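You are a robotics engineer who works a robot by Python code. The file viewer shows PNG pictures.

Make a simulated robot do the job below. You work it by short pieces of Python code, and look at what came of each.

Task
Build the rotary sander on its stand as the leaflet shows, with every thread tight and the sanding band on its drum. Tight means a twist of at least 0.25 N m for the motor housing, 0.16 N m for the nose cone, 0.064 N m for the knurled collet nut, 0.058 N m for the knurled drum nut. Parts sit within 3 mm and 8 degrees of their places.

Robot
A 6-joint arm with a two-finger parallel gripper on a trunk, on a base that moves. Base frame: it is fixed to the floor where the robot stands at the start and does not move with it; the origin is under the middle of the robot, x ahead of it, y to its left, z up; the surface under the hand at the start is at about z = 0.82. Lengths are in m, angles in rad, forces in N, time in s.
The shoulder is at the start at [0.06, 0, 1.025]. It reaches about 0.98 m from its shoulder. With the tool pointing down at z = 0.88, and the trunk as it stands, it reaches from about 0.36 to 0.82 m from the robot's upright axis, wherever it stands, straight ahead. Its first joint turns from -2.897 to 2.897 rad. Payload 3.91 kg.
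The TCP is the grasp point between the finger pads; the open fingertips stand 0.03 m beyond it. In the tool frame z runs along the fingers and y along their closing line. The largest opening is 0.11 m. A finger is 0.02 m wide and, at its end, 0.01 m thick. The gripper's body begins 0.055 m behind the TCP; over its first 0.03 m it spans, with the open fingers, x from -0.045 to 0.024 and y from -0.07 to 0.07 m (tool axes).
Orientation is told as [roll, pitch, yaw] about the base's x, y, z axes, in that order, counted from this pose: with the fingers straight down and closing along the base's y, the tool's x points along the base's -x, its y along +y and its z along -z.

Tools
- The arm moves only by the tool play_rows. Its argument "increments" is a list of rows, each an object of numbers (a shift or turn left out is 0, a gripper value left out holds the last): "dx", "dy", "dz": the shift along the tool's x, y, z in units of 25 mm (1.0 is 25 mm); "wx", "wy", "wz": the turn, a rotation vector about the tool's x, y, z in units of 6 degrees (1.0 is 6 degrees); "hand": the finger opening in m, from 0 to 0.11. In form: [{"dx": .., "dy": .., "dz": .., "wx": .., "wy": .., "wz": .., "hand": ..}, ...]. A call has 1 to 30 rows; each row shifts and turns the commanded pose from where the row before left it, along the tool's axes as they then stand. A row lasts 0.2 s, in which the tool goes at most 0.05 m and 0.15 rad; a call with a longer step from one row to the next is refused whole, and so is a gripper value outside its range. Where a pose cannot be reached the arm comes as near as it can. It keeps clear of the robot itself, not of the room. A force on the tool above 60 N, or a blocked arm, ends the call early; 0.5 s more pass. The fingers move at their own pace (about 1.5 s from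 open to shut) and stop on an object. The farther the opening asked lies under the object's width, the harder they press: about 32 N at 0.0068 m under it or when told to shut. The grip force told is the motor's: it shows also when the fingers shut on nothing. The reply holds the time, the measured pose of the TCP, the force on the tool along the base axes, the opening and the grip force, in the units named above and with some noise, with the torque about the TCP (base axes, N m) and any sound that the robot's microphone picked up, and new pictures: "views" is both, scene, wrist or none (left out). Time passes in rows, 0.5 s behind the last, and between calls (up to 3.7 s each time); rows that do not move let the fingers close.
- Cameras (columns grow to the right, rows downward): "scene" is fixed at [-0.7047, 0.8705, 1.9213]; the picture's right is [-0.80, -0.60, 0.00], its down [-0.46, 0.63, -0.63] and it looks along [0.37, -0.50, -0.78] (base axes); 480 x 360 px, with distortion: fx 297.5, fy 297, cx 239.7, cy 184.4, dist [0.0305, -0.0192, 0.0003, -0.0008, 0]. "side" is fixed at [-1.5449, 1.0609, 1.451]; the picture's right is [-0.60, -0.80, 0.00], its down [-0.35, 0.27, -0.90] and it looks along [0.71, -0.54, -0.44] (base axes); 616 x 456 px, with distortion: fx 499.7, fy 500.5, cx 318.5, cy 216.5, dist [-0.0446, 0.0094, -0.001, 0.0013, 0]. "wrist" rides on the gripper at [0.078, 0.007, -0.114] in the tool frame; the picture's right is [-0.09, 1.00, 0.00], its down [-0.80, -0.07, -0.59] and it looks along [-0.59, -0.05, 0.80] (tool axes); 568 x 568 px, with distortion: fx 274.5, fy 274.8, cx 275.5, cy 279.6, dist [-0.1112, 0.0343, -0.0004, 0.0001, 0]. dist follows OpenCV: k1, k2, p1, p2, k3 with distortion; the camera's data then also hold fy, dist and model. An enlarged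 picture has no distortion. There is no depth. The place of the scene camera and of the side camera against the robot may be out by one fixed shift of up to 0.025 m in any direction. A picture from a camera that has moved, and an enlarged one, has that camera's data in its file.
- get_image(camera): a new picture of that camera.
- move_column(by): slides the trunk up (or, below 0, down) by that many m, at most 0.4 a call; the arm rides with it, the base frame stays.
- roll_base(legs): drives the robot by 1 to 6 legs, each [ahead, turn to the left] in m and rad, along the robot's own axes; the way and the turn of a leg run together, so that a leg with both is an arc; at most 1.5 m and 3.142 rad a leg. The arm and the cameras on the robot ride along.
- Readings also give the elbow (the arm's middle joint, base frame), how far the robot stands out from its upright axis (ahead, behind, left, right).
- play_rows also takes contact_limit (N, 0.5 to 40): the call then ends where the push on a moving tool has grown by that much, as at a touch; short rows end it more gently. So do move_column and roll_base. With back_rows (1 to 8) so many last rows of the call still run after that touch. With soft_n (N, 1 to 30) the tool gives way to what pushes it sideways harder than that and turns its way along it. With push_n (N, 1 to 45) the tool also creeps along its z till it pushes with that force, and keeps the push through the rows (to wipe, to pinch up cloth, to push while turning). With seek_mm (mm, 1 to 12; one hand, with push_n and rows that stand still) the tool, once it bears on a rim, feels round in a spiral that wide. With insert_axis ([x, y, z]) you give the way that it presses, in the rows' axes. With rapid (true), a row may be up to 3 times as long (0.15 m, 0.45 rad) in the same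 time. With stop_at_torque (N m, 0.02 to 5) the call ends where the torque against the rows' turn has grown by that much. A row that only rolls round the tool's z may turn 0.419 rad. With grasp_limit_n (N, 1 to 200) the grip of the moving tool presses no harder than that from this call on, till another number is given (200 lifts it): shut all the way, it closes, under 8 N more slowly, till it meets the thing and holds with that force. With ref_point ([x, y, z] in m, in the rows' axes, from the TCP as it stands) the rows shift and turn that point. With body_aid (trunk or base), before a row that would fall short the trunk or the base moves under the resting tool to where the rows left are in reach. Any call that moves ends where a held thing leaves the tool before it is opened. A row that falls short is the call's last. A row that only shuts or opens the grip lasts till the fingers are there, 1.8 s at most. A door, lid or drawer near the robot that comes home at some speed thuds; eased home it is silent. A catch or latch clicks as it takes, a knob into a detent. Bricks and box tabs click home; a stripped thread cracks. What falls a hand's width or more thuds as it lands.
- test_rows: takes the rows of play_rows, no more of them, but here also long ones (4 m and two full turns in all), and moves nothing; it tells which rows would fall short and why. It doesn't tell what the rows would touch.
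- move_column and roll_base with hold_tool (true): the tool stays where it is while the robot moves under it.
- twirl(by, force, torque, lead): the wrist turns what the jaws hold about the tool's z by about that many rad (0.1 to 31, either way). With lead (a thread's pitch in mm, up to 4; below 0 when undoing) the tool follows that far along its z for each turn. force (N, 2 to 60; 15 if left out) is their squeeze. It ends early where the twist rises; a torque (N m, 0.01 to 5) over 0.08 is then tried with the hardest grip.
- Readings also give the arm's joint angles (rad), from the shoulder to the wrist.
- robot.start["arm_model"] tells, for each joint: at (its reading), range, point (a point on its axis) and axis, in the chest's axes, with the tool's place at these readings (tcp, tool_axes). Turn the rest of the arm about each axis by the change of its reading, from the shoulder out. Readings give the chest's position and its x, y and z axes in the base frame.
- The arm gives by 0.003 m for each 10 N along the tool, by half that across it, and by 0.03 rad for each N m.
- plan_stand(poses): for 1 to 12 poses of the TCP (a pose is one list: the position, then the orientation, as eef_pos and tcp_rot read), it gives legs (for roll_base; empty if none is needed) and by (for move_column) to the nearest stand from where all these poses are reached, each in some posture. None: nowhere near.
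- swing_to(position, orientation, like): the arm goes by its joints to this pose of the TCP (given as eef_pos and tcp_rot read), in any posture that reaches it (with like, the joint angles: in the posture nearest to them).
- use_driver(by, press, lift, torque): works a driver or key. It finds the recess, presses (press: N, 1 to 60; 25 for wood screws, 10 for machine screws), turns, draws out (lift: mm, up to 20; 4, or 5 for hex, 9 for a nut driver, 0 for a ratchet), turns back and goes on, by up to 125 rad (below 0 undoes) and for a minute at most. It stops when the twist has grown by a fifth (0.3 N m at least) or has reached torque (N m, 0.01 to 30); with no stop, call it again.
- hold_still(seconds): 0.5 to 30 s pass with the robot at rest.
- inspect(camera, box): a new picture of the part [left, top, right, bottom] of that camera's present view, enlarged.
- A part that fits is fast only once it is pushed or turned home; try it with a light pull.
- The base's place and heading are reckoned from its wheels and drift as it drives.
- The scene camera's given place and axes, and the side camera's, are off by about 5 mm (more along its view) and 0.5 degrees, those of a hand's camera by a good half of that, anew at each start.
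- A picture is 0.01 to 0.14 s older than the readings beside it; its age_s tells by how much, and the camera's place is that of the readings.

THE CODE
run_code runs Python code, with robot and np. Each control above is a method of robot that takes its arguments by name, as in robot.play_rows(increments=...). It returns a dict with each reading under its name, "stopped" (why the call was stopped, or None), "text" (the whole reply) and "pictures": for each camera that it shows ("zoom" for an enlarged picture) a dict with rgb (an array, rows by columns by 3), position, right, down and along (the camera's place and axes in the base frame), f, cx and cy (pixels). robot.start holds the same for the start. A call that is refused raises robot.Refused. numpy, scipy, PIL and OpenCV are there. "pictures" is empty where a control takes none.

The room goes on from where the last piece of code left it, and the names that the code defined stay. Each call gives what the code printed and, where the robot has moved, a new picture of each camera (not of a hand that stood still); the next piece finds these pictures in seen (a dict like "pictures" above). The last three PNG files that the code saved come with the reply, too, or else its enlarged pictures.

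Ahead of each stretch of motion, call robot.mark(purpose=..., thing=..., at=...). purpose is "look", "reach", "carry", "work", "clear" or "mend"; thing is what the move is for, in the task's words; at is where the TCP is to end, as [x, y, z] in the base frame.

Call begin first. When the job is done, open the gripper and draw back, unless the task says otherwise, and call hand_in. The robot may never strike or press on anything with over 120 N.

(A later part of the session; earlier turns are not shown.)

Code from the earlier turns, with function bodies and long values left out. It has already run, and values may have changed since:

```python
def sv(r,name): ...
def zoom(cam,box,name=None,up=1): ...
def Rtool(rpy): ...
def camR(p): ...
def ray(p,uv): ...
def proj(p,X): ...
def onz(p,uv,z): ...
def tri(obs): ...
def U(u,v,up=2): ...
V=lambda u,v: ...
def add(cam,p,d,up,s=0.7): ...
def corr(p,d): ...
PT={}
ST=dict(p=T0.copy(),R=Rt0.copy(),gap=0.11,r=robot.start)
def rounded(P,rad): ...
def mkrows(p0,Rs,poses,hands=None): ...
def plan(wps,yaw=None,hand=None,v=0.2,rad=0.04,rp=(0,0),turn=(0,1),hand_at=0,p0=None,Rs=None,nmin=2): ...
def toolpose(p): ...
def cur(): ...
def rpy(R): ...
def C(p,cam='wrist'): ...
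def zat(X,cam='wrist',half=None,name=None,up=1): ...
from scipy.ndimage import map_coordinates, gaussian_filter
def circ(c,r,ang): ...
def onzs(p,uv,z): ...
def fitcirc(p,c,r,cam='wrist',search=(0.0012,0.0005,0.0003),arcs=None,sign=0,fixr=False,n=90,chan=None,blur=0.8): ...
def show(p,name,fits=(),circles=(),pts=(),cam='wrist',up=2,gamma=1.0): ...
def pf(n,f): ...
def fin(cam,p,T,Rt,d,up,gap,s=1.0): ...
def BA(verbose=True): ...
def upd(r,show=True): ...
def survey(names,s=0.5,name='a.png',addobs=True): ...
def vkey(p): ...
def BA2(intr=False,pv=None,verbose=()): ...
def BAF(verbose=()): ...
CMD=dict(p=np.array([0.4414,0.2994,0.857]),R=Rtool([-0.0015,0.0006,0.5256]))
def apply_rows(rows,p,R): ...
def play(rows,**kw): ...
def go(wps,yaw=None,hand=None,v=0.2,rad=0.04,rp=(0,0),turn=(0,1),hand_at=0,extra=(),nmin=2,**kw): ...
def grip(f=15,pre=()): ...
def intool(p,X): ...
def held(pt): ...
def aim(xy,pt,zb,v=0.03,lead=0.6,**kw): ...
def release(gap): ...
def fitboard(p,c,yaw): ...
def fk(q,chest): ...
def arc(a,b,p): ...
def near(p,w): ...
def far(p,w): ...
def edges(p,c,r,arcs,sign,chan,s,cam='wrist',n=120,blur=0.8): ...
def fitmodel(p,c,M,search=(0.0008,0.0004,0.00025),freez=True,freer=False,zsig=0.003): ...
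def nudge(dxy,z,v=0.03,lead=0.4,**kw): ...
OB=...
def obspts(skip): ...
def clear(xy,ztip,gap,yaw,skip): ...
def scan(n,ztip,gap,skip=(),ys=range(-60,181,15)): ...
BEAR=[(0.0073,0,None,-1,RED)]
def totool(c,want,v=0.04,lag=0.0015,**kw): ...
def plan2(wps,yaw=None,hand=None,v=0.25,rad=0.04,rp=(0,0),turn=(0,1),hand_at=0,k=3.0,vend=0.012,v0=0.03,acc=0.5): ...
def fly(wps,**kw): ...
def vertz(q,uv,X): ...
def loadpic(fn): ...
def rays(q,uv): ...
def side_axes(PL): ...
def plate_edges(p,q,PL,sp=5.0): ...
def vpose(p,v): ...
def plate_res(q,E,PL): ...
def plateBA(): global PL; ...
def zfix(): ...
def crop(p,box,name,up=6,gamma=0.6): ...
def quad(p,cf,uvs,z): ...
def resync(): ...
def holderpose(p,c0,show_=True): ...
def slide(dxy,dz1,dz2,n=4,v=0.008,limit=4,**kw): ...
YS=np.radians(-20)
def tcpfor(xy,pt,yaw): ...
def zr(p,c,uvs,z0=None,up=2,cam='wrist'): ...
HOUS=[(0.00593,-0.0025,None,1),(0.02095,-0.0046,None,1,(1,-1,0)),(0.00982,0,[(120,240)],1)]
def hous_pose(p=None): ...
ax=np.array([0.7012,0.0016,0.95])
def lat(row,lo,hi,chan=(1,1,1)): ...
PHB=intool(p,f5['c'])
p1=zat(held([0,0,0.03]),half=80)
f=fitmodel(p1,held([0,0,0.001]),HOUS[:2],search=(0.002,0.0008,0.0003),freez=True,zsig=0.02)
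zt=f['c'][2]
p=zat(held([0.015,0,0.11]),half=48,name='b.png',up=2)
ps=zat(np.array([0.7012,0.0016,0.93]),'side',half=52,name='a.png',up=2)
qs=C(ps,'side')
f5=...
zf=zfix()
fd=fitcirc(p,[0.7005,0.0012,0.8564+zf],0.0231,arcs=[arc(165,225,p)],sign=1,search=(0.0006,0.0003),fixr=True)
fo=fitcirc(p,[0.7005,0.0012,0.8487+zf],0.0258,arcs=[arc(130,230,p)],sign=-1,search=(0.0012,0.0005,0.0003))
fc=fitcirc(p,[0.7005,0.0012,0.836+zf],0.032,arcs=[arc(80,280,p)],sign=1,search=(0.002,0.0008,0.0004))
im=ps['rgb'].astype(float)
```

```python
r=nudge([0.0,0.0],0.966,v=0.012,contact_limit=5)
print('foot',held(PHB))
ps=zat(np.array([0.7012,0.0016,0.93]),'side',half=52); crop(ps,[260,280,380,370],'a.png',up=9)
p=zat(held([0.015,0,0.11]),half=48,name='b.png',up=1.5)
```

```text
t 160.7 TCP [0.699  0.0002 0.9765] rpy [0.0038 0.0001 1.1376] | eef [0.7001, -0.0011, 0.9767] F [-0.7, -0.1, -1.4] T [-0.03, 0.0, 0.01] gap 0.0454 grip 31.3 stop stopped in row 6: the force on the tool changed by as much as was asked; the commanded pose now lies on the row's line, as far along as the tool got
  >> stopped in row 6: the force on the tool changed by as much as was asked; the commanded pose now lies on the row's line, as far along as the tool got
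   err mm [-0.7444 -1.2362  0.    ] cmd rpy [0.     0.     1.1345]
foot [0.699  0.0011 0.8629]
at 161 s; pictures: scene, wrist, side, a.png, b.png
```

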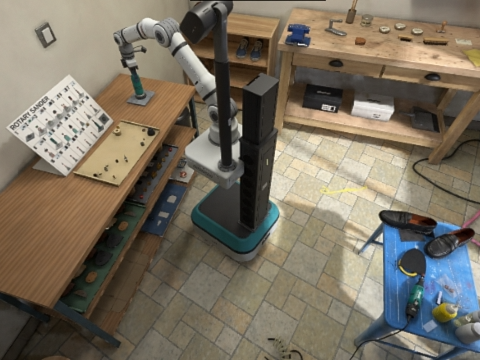

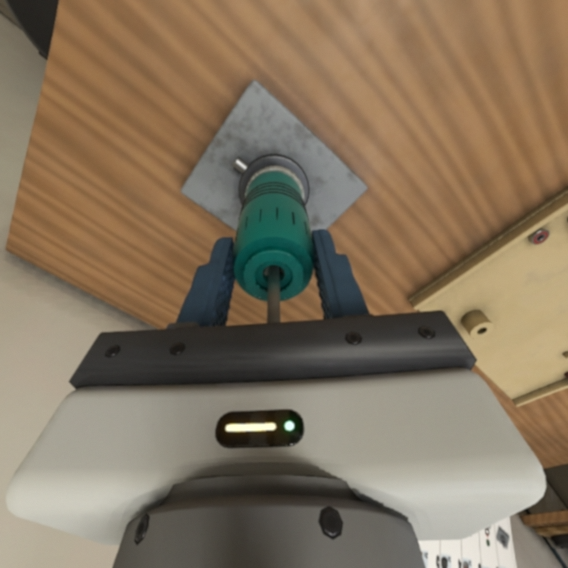

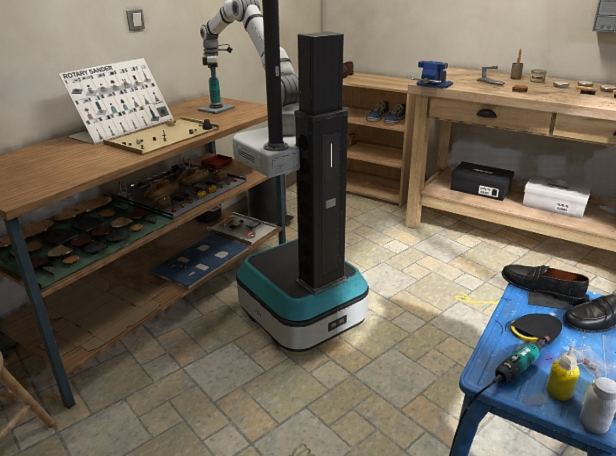

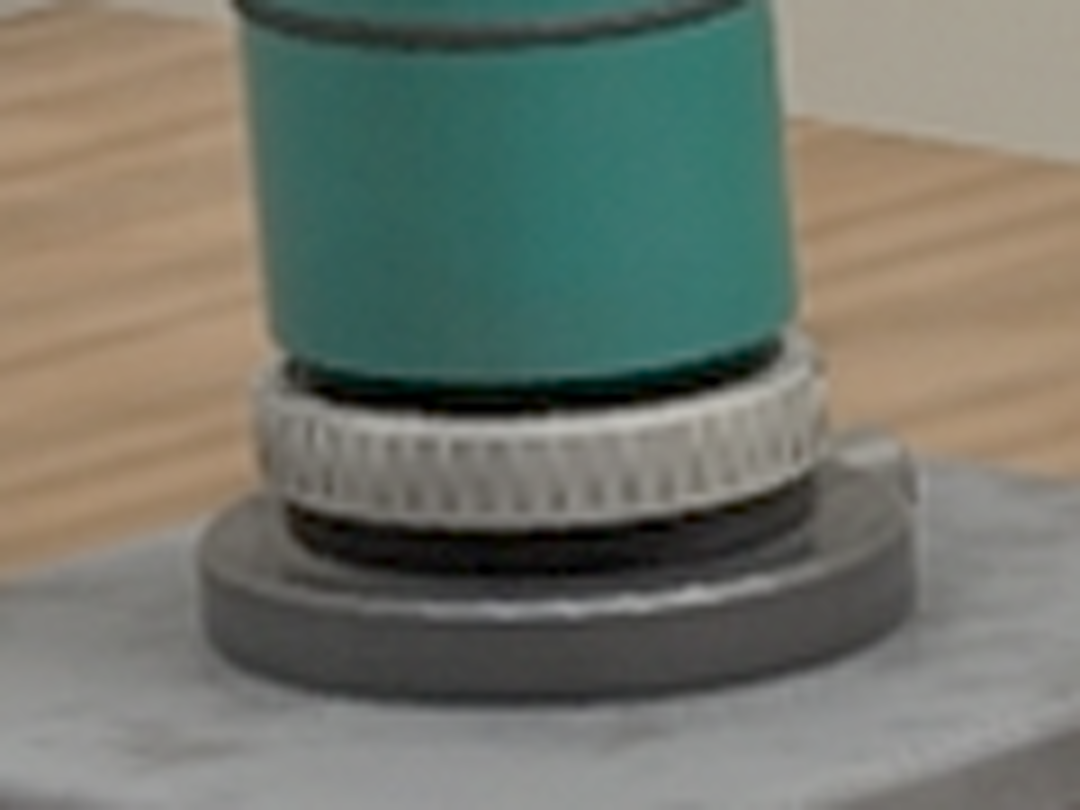

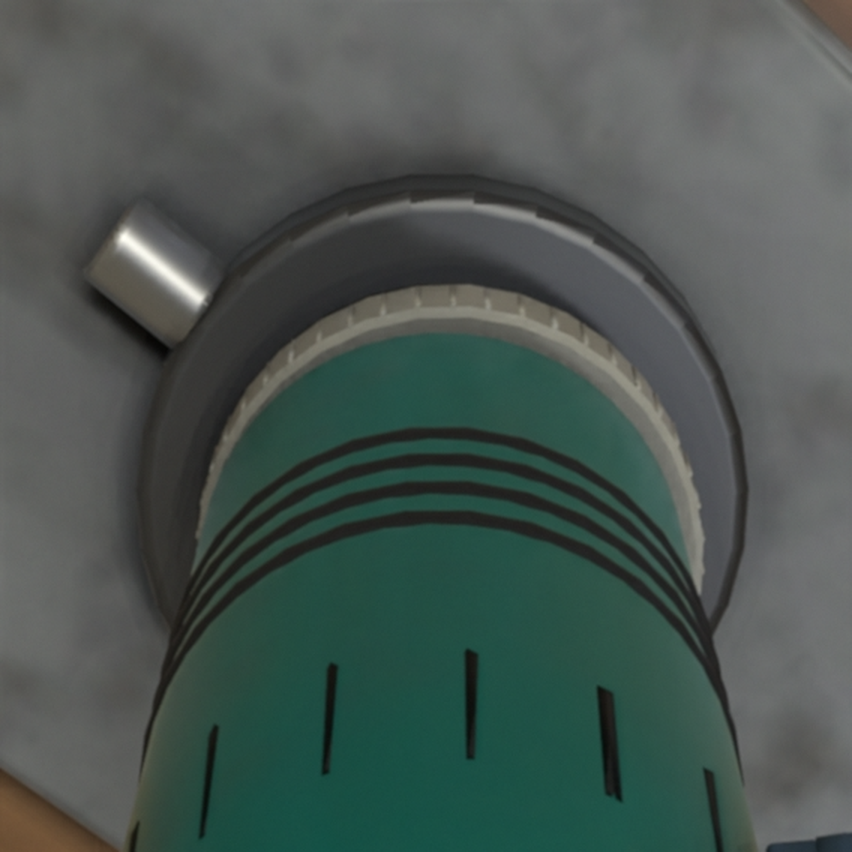

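```python
def sidepic(z=0.93): 
    return zat(np.array([0.7012,0.0016,z]),'side',half=52)
def vshift(a,b,box,maxs=20):
    """how far (px) the content of box moved down from picture a to b"""
    A=a['rgb'].astype(float)[...,1]; B=b['rgb'].astype(float)[...,1]; x0,y0,x1,y1=box
    yy,xx=np.mgrid[y0:y1,x0:x1]; T=A[y0:y1,x0:x1]; T=(T-T.mean())/T.std(); best=[]
    for s in np.arange(-3,maxs,0.05):
        S=map_coordinates(B,[yy+s,xx+s*0.07],order=1); best.append((np.mean(T*(S-S.mean())/S.std()),s))
    return max(best)
S0=sidepic(); MMPX=0.01/np.linalg.norm(proj(C(S0,'side'),[0.7012,0.0016,0.90])-proj(C(S0,'side'),[0.7012,0.0016,0.91]))*1000; print('mm/px',MMPX)
robot.mark(purpose='work',thing='motor housing',at=[0.7012,0.0016,0.971])
rows=[dict(wz=w) for w in [1,2,3,3,3,3,3,3,3,3,3,3,2.5,1.5]]
r=robot.play_rows(increments=rows,push_n=5,stop_at_torque=0.14); upd(r); print(r['text'])
S1=sidepic(); sc,s=vshift(S0,S1,[295,245,335,322],9); print('sank mm',s*MMPX,sc)
crop(S1,[240,150,400,370],'a.png',up=5)
```

```text
mm/px 0.8206206484992912
t 164.0 TCP [0.7007 0.0017 0.9755] rpy [ 0.0037  0.0033 -2.7377] | eef [0.7019, 0.0001, 0.9759] F [2.1, 3.3, 4.3] T [-0.18, -0.04, 0.07] gap 0.0454 grip 31.4 stop None
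time: 164.0
eef_pos: [0.7019, 0.0001, 0.9759]
tcp_rot: [0.002, 0.003, -2.737]
wrist_force: [2.1, 3.3, 4.3]
ft_torque: [-0.18, -0.04, 0.07]
finger_gap: 0.0454
grip_force: 31.4
joint angles: [0.0, 0.707, 0.0, 1.304, -0.002, 1.126, 2.738]
elbow: [0.3469, -0.0007, 1.3033]
joints allow a turn about the tool's z of: [0.175, -5.76]
trunk travel left (down, up): [-0.45, 0.16]
robot x, y, heading: [0.0005, -0.0013, 0.003]
stands out: [0.8, 0.26, 0.263, 0.263]
chest position: [0.0002, -0.0002, 1.0245]
chest axes: [[1.0, 0.0, -0.0002], [0.0, 1.0, -0.0003], [0.0002, 0.0003, 1.0]]
sank mm 1.271962005173888 0.9829244728147112
at 164 s; pictures: scene, wrist, side, a.png
```

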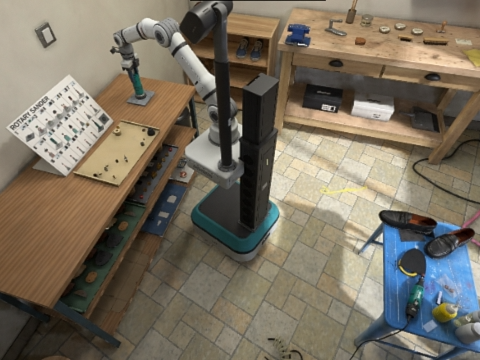

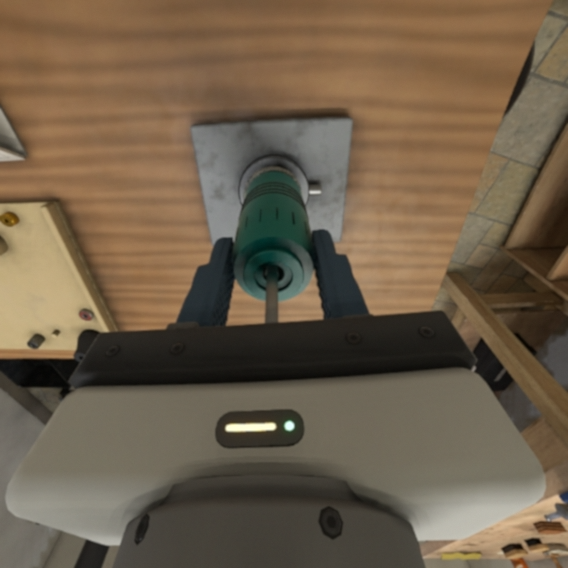

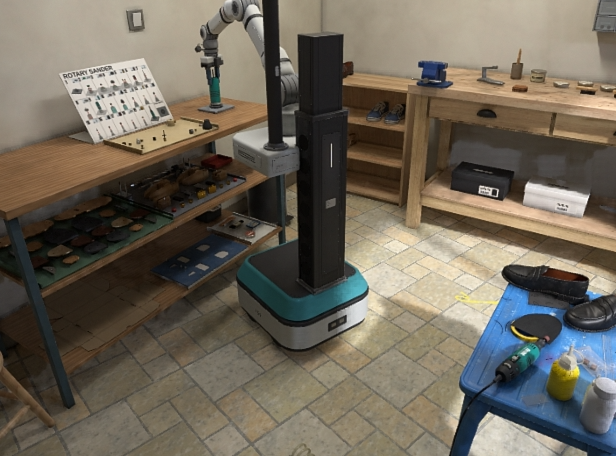

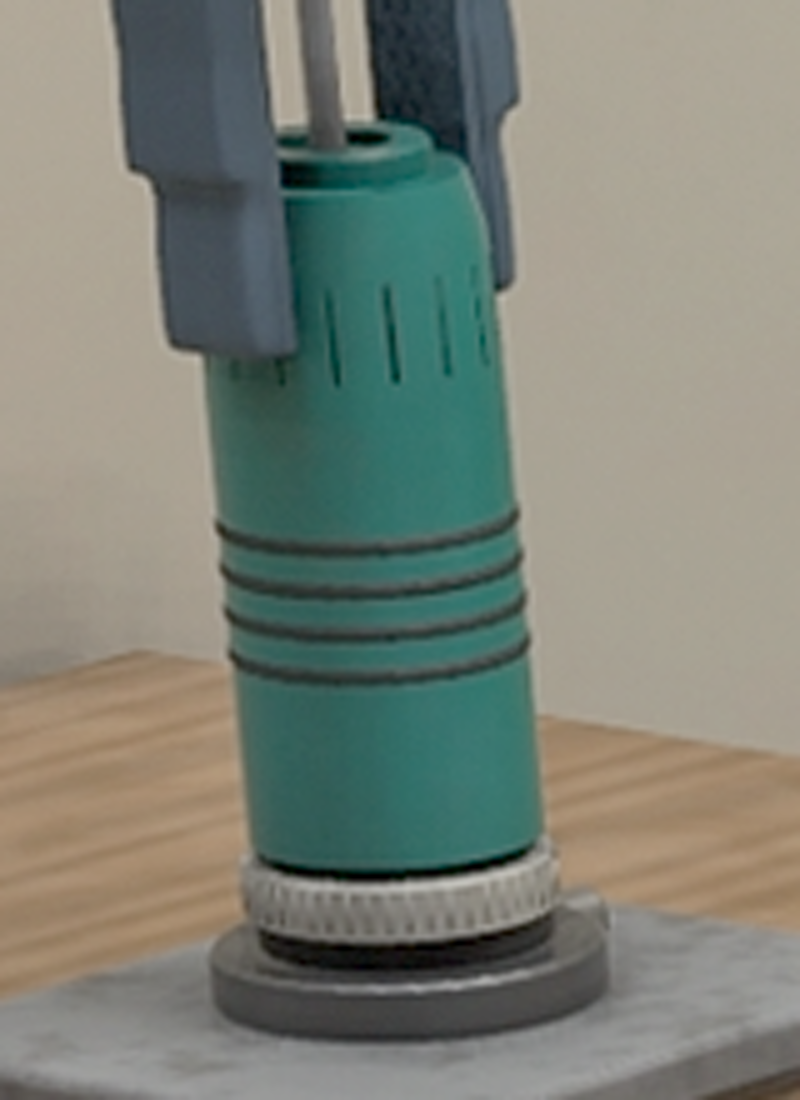

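```python
r=robot.twirl(by=14,force=30,torque=0.35,lead=2.0); upd(r); print(r['text'])
S2=sidepic(); sc,s=vshift(S0,S2,[295,245,335,305],9); print('sank mm',s*MMPX,sc)
crop(S2,[240,150,400,370],'a.png',up=5)
```

```text
t 207.6 TCP [0.7005 0.0019 0.9716] rpy [-0.0001  0.0096 -1.3148] | eef [0.6999, 0.0007, 0.9726] F [0.0, -0.6, -0.1] T [0.0, 0.0, -0.03] gap 0.0687 grip 0.1 stop the twist at the wrist rose to the torque asked for
  >> mean force: [-0.11, -0.28, -0.04]
  >> fingers rolled: 8.36
  >> strokes: 5
  >> stopped: the twist at the wrist rose to the torque asked for
time: 207.6
eef_pos: [0.6999, 0.0007, 0.9726]
tcp_rot: [0.001, 0.011, -1.316]
wrist_force: [0.0, -0.6, -0.1]
mean force: [-0.11, -0.28, -0.04]
ft_torque: [0.0, 0.0, -0.03]
finger_gap: 0.0687
grip_force: 0.1
joint angles: [0.002, 0.712, 0.0, 1.306, 0.012, 1.126, 1.306]
elbow: [0.3475, 0.001, 1.3037]
trunk travel left (down, up): [-0.45, 0.16]
robot x, y, heading: [0.0005, -0.0013, 0.003]
stands out: [0.76, 0.26, 0.263, 0.263]
chest position: [0.0002, -0.0005, 1.0244]
chest axes: [[1.0, 0.0, -0.0002], [0.0, 1.0, 0.0], [0.0002, 0.0, 1.0]]
fingers rolled: 8.36
strokes: 5
stopped: the twist at the wrist rose to the torque asked for
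sank mm 4.021041177646504 0.934918545416748
at 208 s; pictures: scene, wrist, side, a.png
```

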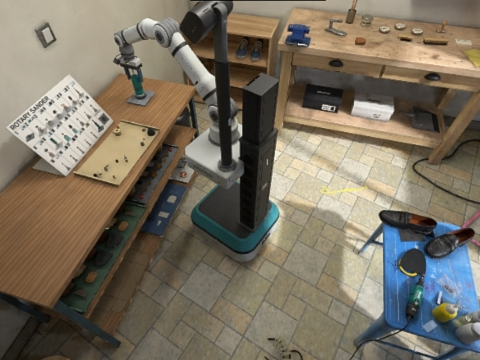

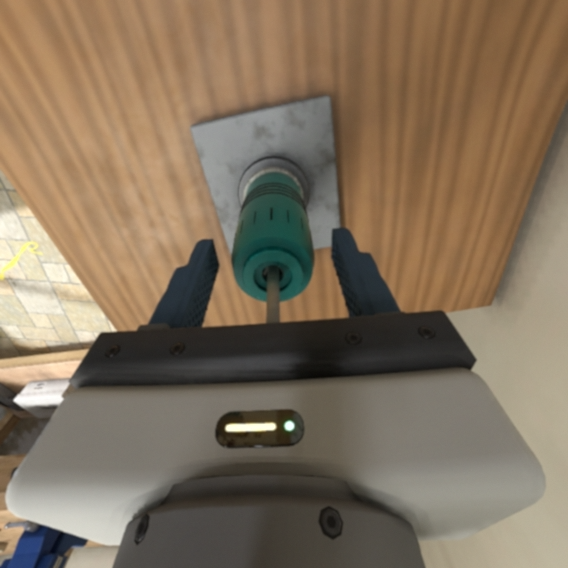

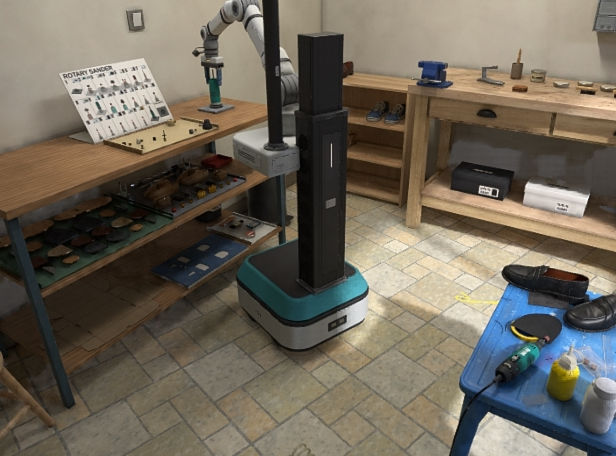

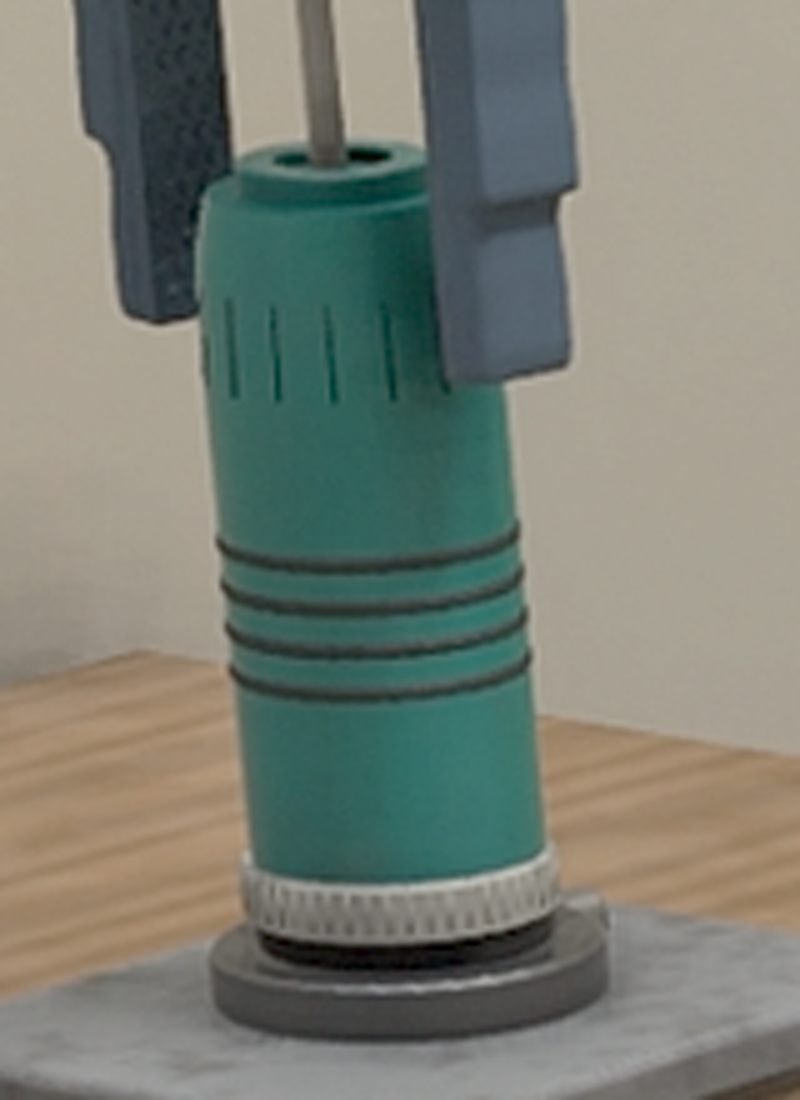

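```python
p=zat(np.array([0.7012,0.0016,0.965]),half=64)
f=fitmodel(p,[0.7008,0.0016,0.9715],HOUS[1:2]+[(0.00593,-0.0025,[(100,260)],1)],search=(0.002,0.0008,0.0003),freez=True,zsig=0.02); show(p,'a.png',fits=[f],up=1.5)
CMD['R']=Rtool([0,0,-1.3155]); resync(); print(CMD['p'])
B0=np.array(PT['bear1'][:2]); scan('bear1',0.8295,0.027)
YB=np.radians(105)
robot.mark(purpose='clear',thing='motor housing',at=[0.701,0.002,1.06])
rows=plan2([[CMD['p'][0],CMD['p'][1],1.085],[B0[0]+0.03,B0[1]-0.03,0.96],[B0[0],B0[1],0.91],[B0[0],B0[1],0.878]],yaw=YB,hand=0.027,hand_at=0.25,turn=(0.1,0.9),rad=0.03); print(len(rows))
scan('bear1',0.8295,0.027,ys=range(-90,0,10))
```

```text
fit [0.7003 0.0022 0.9724] tool [ 0.0004 -0.0001 -0.0008] mad 0.023 frac [np.float64(0.7), np.float64(0.76)] 
[0.6997 0.0014 0.9711]
bear1 -60:6nose -45:3wallR -30:0wallR -15:0wallR 0:0wallR 15:0wallR 30:0wallR 45:0wallR 60:0wallR 75:1wallR 90:5wallR 105:7nose 120:6nose 135:3wallR 150:0wallR 165:0wallR 180:0wallR
29
bear1 -90:5wallR -80:7nose -70:6nose -60:6nose -50:4wallR -40:2wallR -30:0wallR -20:0wallR -10:0wallR
at 208 s; pictures: a.png
```

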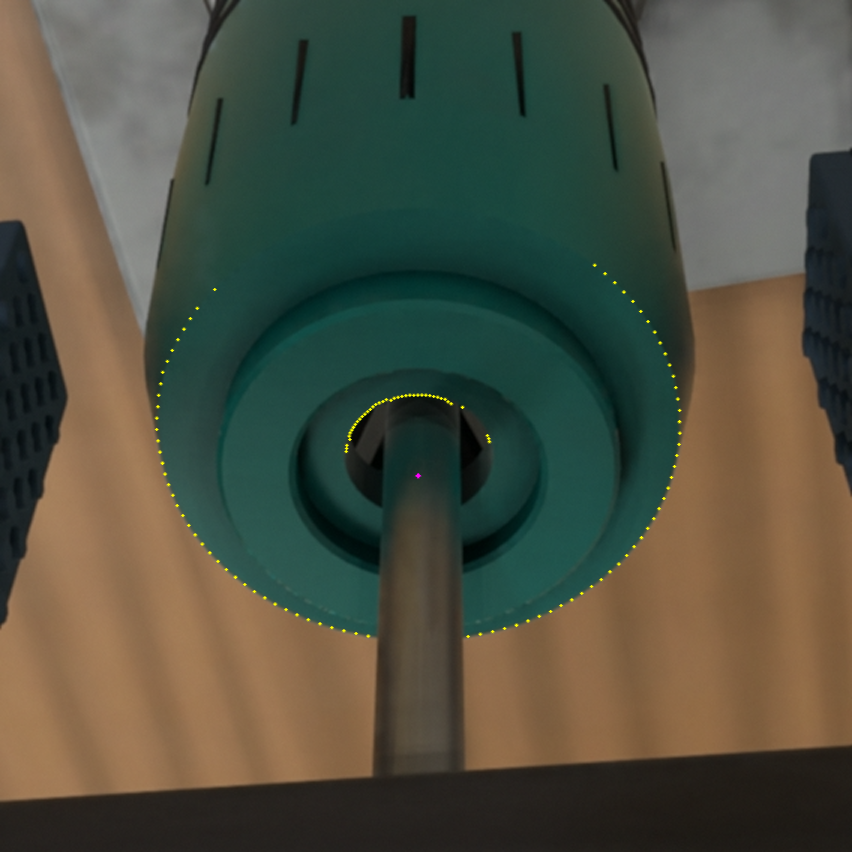

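```python
ZHT=0.9722; YB=np.radians(-75)
robot.mark(purpose='reach',thing='front bearing',at=[B0[0],B0[1],0.860])
r=fly([[CMD['p'][0],CMD['p'][1],1.085],[B0[0]+0.03,B0[1]-0.03,0.96],[B0[0],B0[1],0.91],[B0[0]-0.0005,B0[1],0.878]],yaw=YB,hand=0.027,hand_at=0.25,rad=0.03)
p=zat(np.array([*B0,0.833]),half=48)
f=fitmodel(p,[*B0,0.8329+zfix()],BEAR,search=(0.002,0.0008,0.0003),freez=False); show(p,'b.png',fits=[f],up=2)
```

```text
15 rows
t 210.8 TCP [0.4617 0.1972 0.8801] rpy [ 0.0038  0.0101 -1.3069] | eef [0.462, 0.1952, 0.879] F [0.1, 0.3, -0.2] T [-0.01, 0.01, 0.04] gap 0.0269 grip 0.1 stop None
   err mm [-0.5317  1.1368  2.0915] cmd rpy [ 0.     0.    -1.309]
fit [0.4617 0.1968 0.8336] tool [-0.0009 -0.0003  0.0464] mad 0.038 frac [np.float64(1.0)]
at 211 s; pictures: scene, wrist, side, b.png
```

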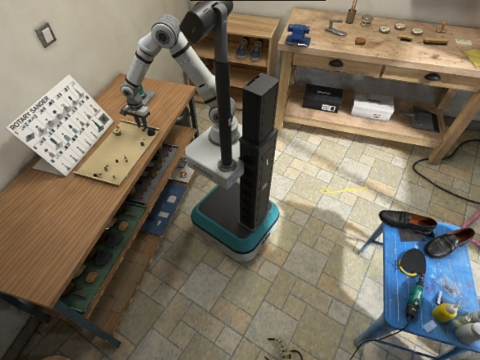

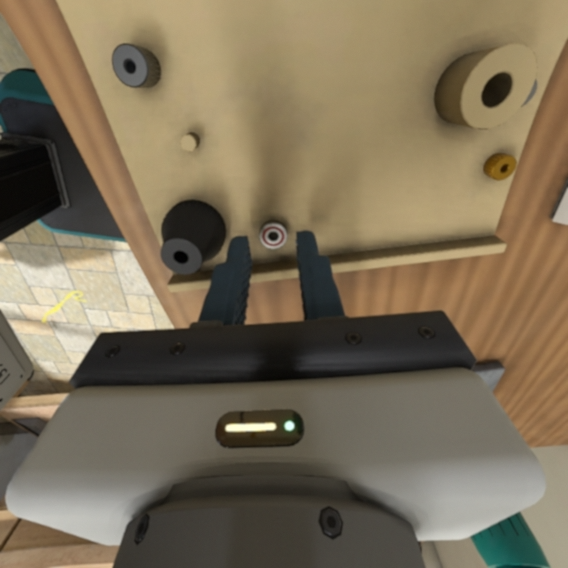

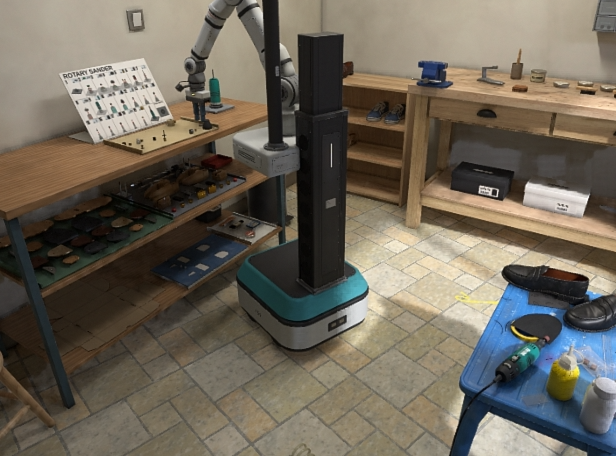

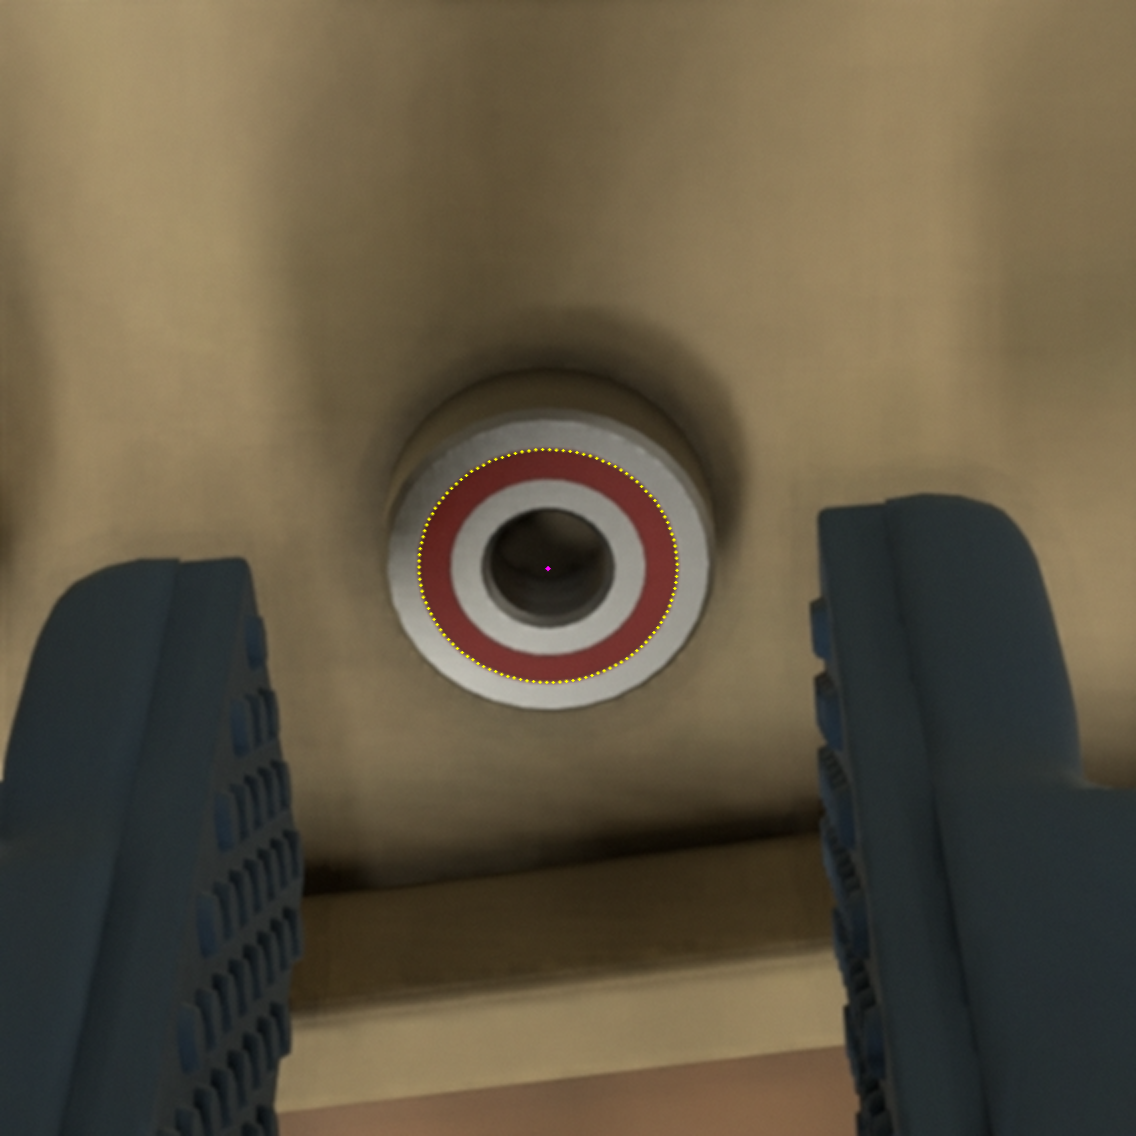

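```python
print(r['tcp_rot'])
f2=fitmodel(p,f['c'],[(0.007275,0,None,-1,(1,-0.5,-0.5))],search=(0.0003,),freez=True,zsig=0.05)
CMD['R']=Rtool([0.001,0.0095,-1.308])
d=f['c']-(ST['p']+[0,0,-0.0264]); print(d)
dz=d[2]-0.0005
r=go([CMD['p']+[d[0]*0.7,d[1]*0.5,dz*0.4],CMD['p']+[d[0]*0.7,d[1]*0.5,dz]],v=0.045,rad=0.002)
p=zat(np.array([*B0,0.833]),half=48)
f=fitmodel(p,[*f['c'][:2],0.8329+zfix()],[(0.007275,0,None,-1,(1,-0.5,-0.5))],search=(0.002,0.0008,0.0003),freez=True,zsig=0.05); show(p,'b.png',fits=[f],up=2)
```

```text
[0.003, 0.011, -1.307]
fit [0.4618 0.1966 0.8333] tool [-0.001  -0.0003  0.0468] mad 0.008 frac [np.float64(1.0)] 
[ 0.     -0.0004 -0.02  ]
t 212.0 TCP [0.4619 0.1956 0.8594] rpy [ 0.0046  0.0004 -1.3056] | eef [0.4618, 0.1957, 0.8592] F [0.8, -0.2, 0.8] T [0.0, -0.01, 0.0] gap 0.0269 grip 0.0 stop None
   err mm [-0.3529 -0.2868  1.986 ] cmd rpy [ 0.     0.    -1.308]
fit [0.4613 0.1949 0.8334] tool [-0.0005 -0.0008  0.026 ] mad 0.009 frac [np.float64(1.0)]
at 212 s; pictures: scene, wrist, side, b.png
```

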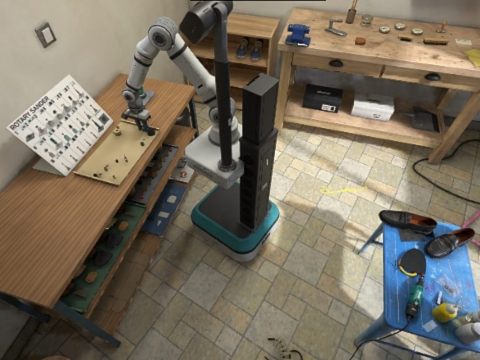

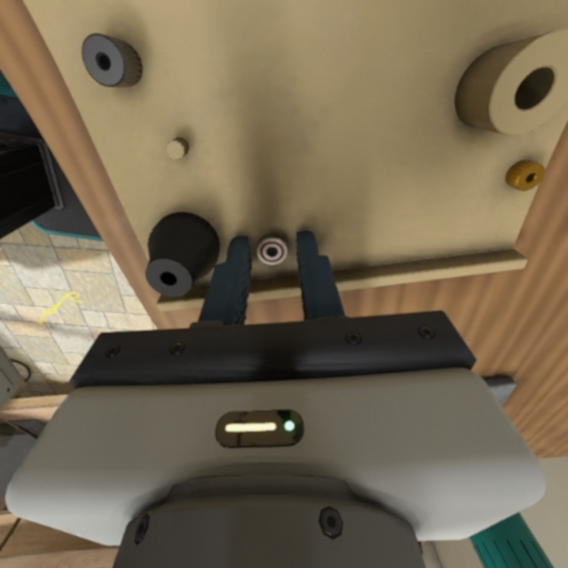

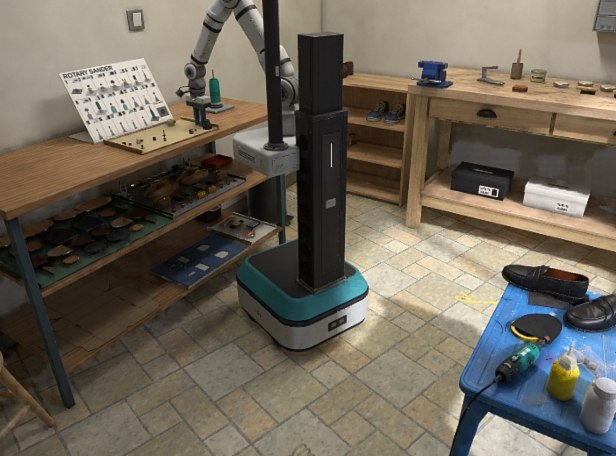

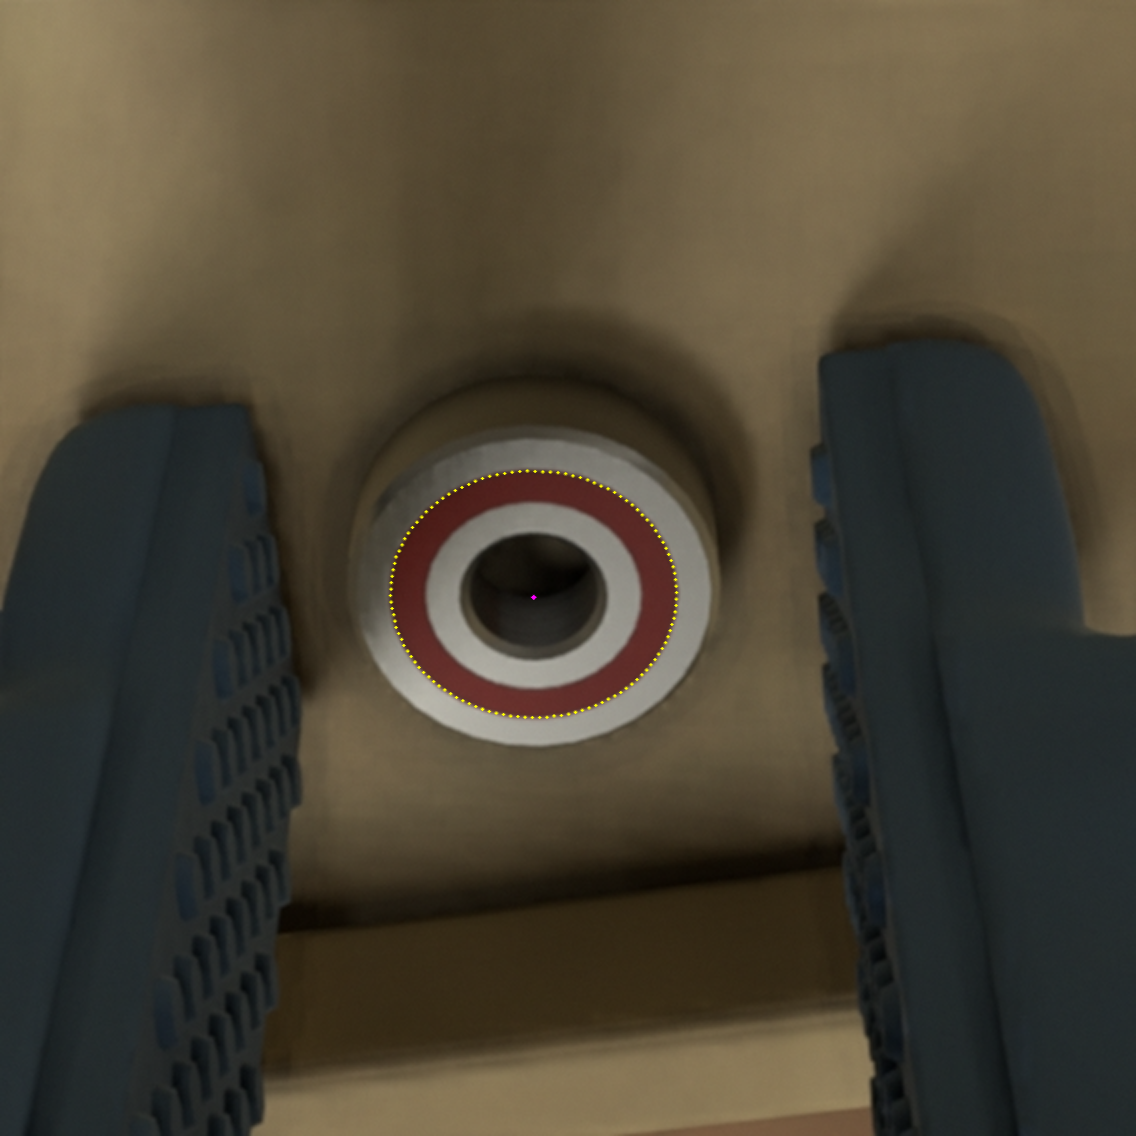

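```python
r=grip(12); OB.pop('bear1',None)
BR=[(0.007275,0,None,-1,(1,-0.5,-0.5))]
p=zat(held([0,0,0.026]),half=48); f=fitmodel(p,held([-0.0005,0,0.026]),BR,search=(0.001,0.0005,0.0003),freez=True,zsig=0.05); PBE=intool(p,f['c'])
xy=tcpfor([0.7008,0.0020],PBE,YS)+[-0.0005,0.0005]
robot.mark(purpose='carry',thing='front bearing',at=[0.7012,0.0016,1.002])
r=fly([[CMD['p'][0],CMD['p'][1],0.94],[0.58,0.10,1.07],[xy[0]-0.02,xy[1]+0.015,1.10],[xy[0],xy[1],1.092],[xy[0],xy[1],1.068]],yaw=YS,turn=(0.15,0.9),rad=0.03)
p=zat(np.array([0.7012,0.0016,1.02]),half=48,name='b.png',up=2)
ps=sidepic(1.0); crop(ps,[250,130,370,280],'a.png',up=7,gamma=0.8)
```

```text
t 213.6 TCP [0.4632 0.1973 0.8599] rpy [-0.0014 -0.0037 -1.3059] | eef [0.4621, 0.1962, 0.8594] F [-0.4, -0.6, 0.4] T [0.01, 0.02, 0.02] gap 0.0175 grip 10.0 stop None
  >> mean force: [-0.11, 0.22, 0.04]
   err mm [0.9788 1.3826 2.4436] cmd rpy [ 0.     0.    -1.308]
fit [0.4633 0.1966 0.8343] tool [-0.0006 -0.      0.0256] mad 0.011 frac [np.float64(1.0)] 
15 rows
t 217.4 TCP [0.7021 0.0036 1.0725] rpy [ 0.0059 -0.0015 -0.3519] | eef [0.7007, 0.0035, 1.071] F [0.4, 0.1, 0.0] T [0.0, 0.04, 0.03] gap 0.0175 grip 9.6 stop None
   err mm [2.3882 0.8894 4.4784] cmd rpy [ 0.      0.     -0.3491]
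at 217 s; pictures: scene, wrist, side, b.png, a.png
```

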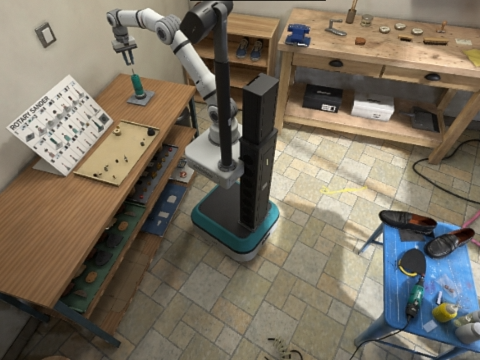

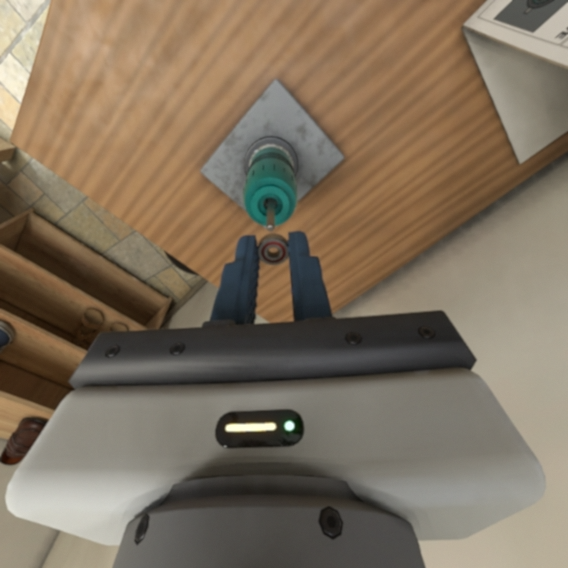

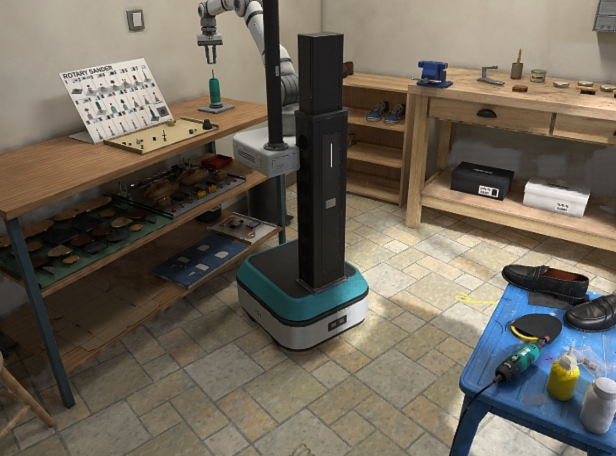

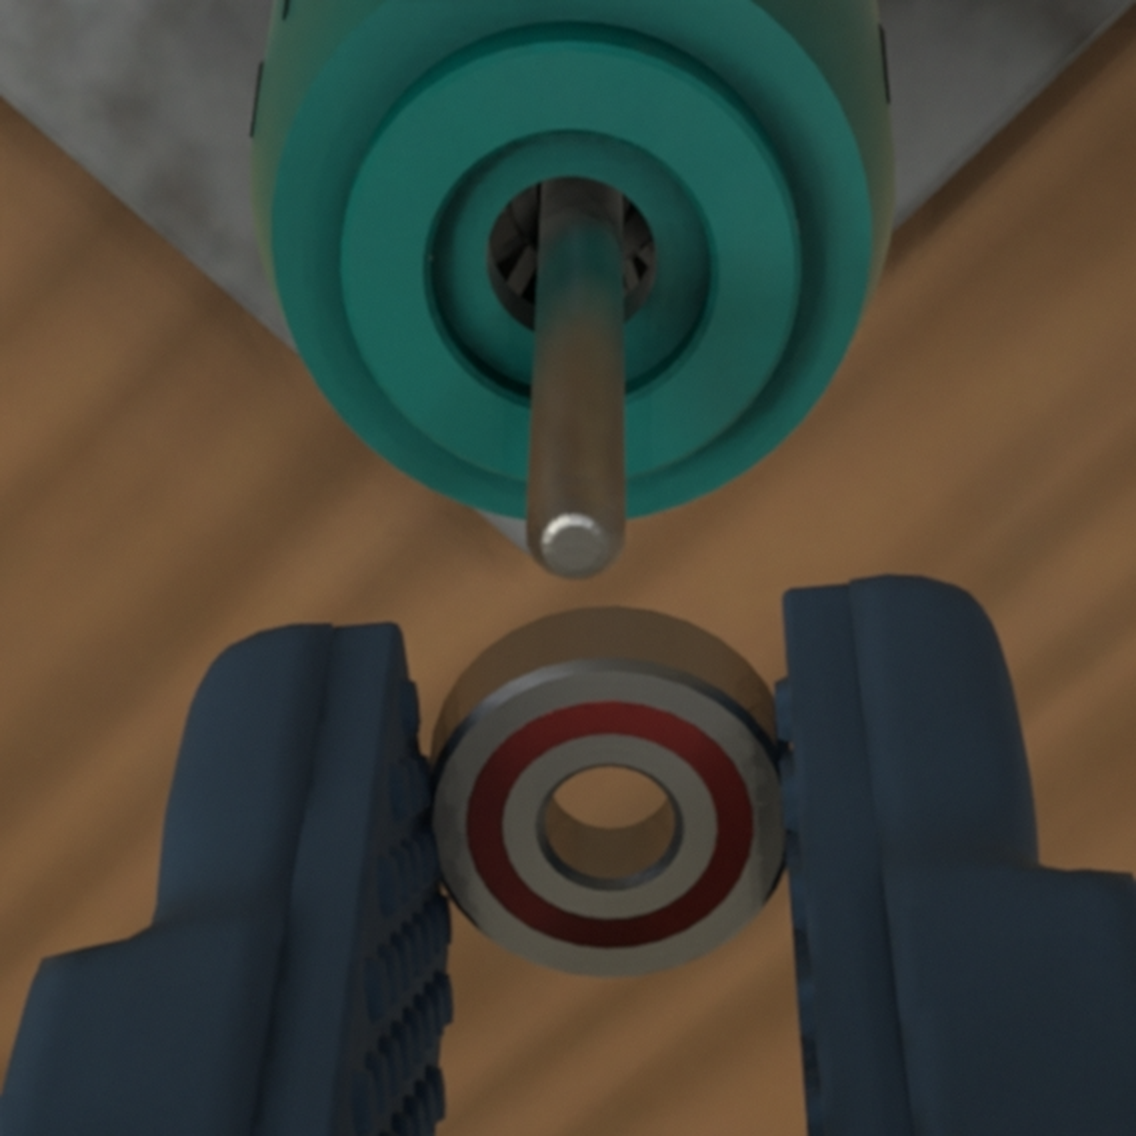

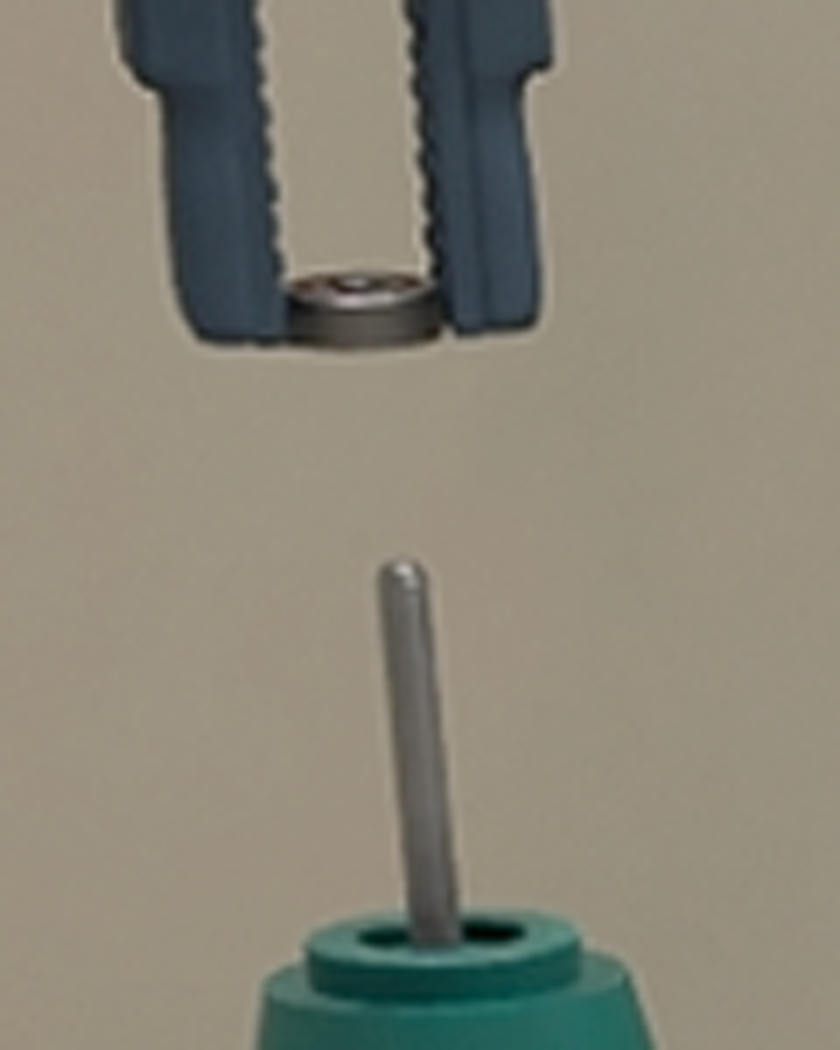

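```python
q=C(p); qs=C(ps,'side')
fb=fitmodel(p,held(PBE),BR,search=(0.001,0.0005,0.0003),freez=True,zsig=0.05); PBE=intool(p,fb['c'])
p2=zat(np.array([0.7012,0.0016,0.975]),half=56)
HT=[(0.02095,-0.0046,[(20,170),(190,340)],1,(1,-1,0)),(0.00593,-0.0025,[(100,260)],1),(0.00982,0,[(100,260)],1)]
fh=fitmodel(p2,[0.7012,0.0016,ZHT+zfix()],HT,search=(0.002,0.0008,0.0003),freez=True,zsig=0.02); show(p2,'b.png',fits=[fh,fb][:1],up=1.5)
S=lambda u,v:((u+.5)/7-.5+250,(v+.5)/7-.5+130)
ztip=vertz(qs,S(402,563),fh['c']); zb=vertz(qs,S(360,287),fh['c']); zh=vertz(qs,S(442,936),fh['c']); print('side: tip',ztip,'bearing top',zb,'housing top',zh)
zt=fb['c'][2]-(zb-ztip); tip=onz(q,U(573,545),zt); print('tip',tip,'offset tip',1000*(tip-fb['c']),'offset seat',1000*(fh['c']-fb['c']))
```

```text
fit [0.7027 0.0036 1.047 ] tool [-0.0005  0.      0.0255] mad 0.016 frac [np.float64(1.0)] 
fit [0.7005 0.0017 0.9753] tool [ 0.001  -0.0029  0.0972] mad 0.047 frac [np.float64(0.99), np.float64(1.0), np.float64(0.89)] 
side: tip 1.0138158929845318 bearing top 1.0450047525254946 housing top 0.9711440694664901
tip [0.7014 0.0019 1.0158] offset tip [ -1.3878  -1.6857 -31.1889] offset seat [ -2.2422  -1.8566 -71.7275]
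at 217 s; pictures: b.png
```

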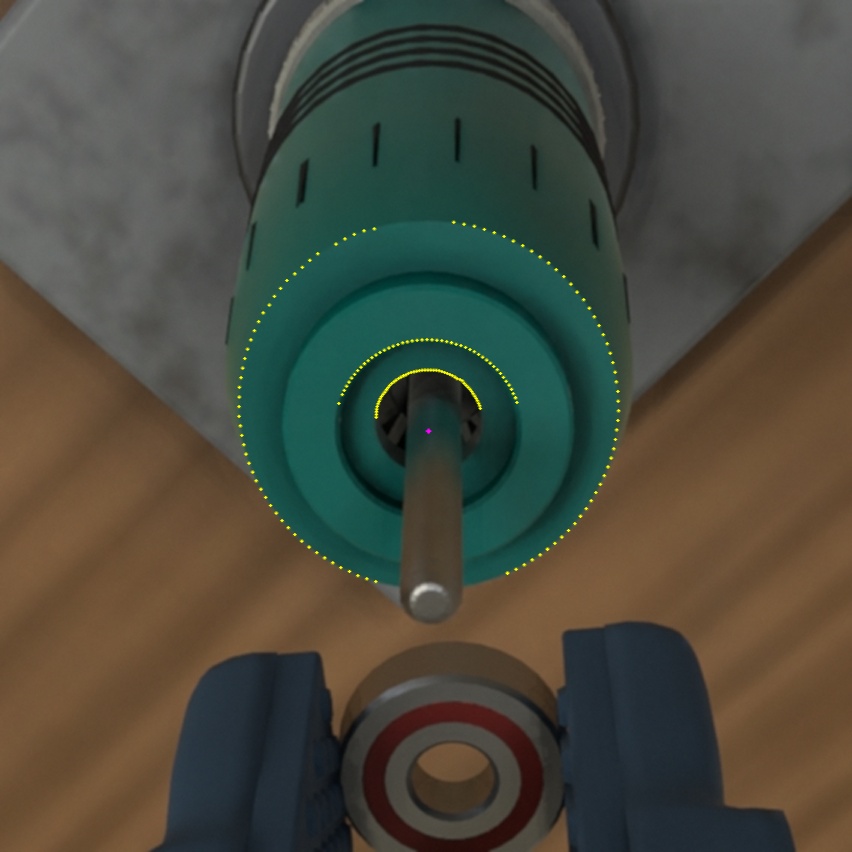

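```python
r=nudge([-0.0011,-0.0015],CMD['p'][2]-0.0625,v=0.03,lead=0.15,contact_limit=3)
p=zat(np.array([0.7012,0.0016,0.978]),half=56)
fb=fitmodel(p,held(PBE),[(0.007275,0,[(40,320)],-1,(1,-0.5,-0.5))],search=(0.001,0.0005,0.0003),freez=True,zsig=0.05)
fh=fitmodel(p,[0.7012,0.0016,ZHT+zfix()],[(0.02095,-0.0046,[(130,230)],1,(1,-1,0)),(0.01595,0,[(120,240)],-1),(0.00982,0,[(150,210)],1)],search=(0.002,0.0008,0.0003),freez=False); show(p,'b.png',fits=[fh,fb],up=2)
print(1000*(fh['c']-fb['c']))
ps=sidepic(1.0); crop(ps,[250,150,370,300],'a.png',up=7,gamma=0.8)
```

```text
t 221.1 TCP [0.699  0.0028 1.0085] rpy [-0.0009  0.0004 -0.3528] | eef [0.6968, 0.0005, 1.0087] F [-0.5, -0.1, 1.0] T [-0.01, -0.01, 0.0] gap 0.0175 grip 9.3 stop None
   err mm [0.3956 1.5768 2.9787] cmd rpy [ 0.      0.     -0.3491]
fit [0.6999 0.0024 0.9822] tool [-0.0009 -0.0001  0.0263] mad 0.016 frac [np.float64(1.0)] 
fit [0.7004 0.0019 0.9723] tool [-0.0016 -0.0003  0.0362] mad 0.071 frac [np.float64(0.88), np.float64(0.88), np.float64(1.0)] 
[ 0.5272 -0.4826 -9.937 ]
at 221 s; pictures: scene, wrist, side, b.png, a.png
```

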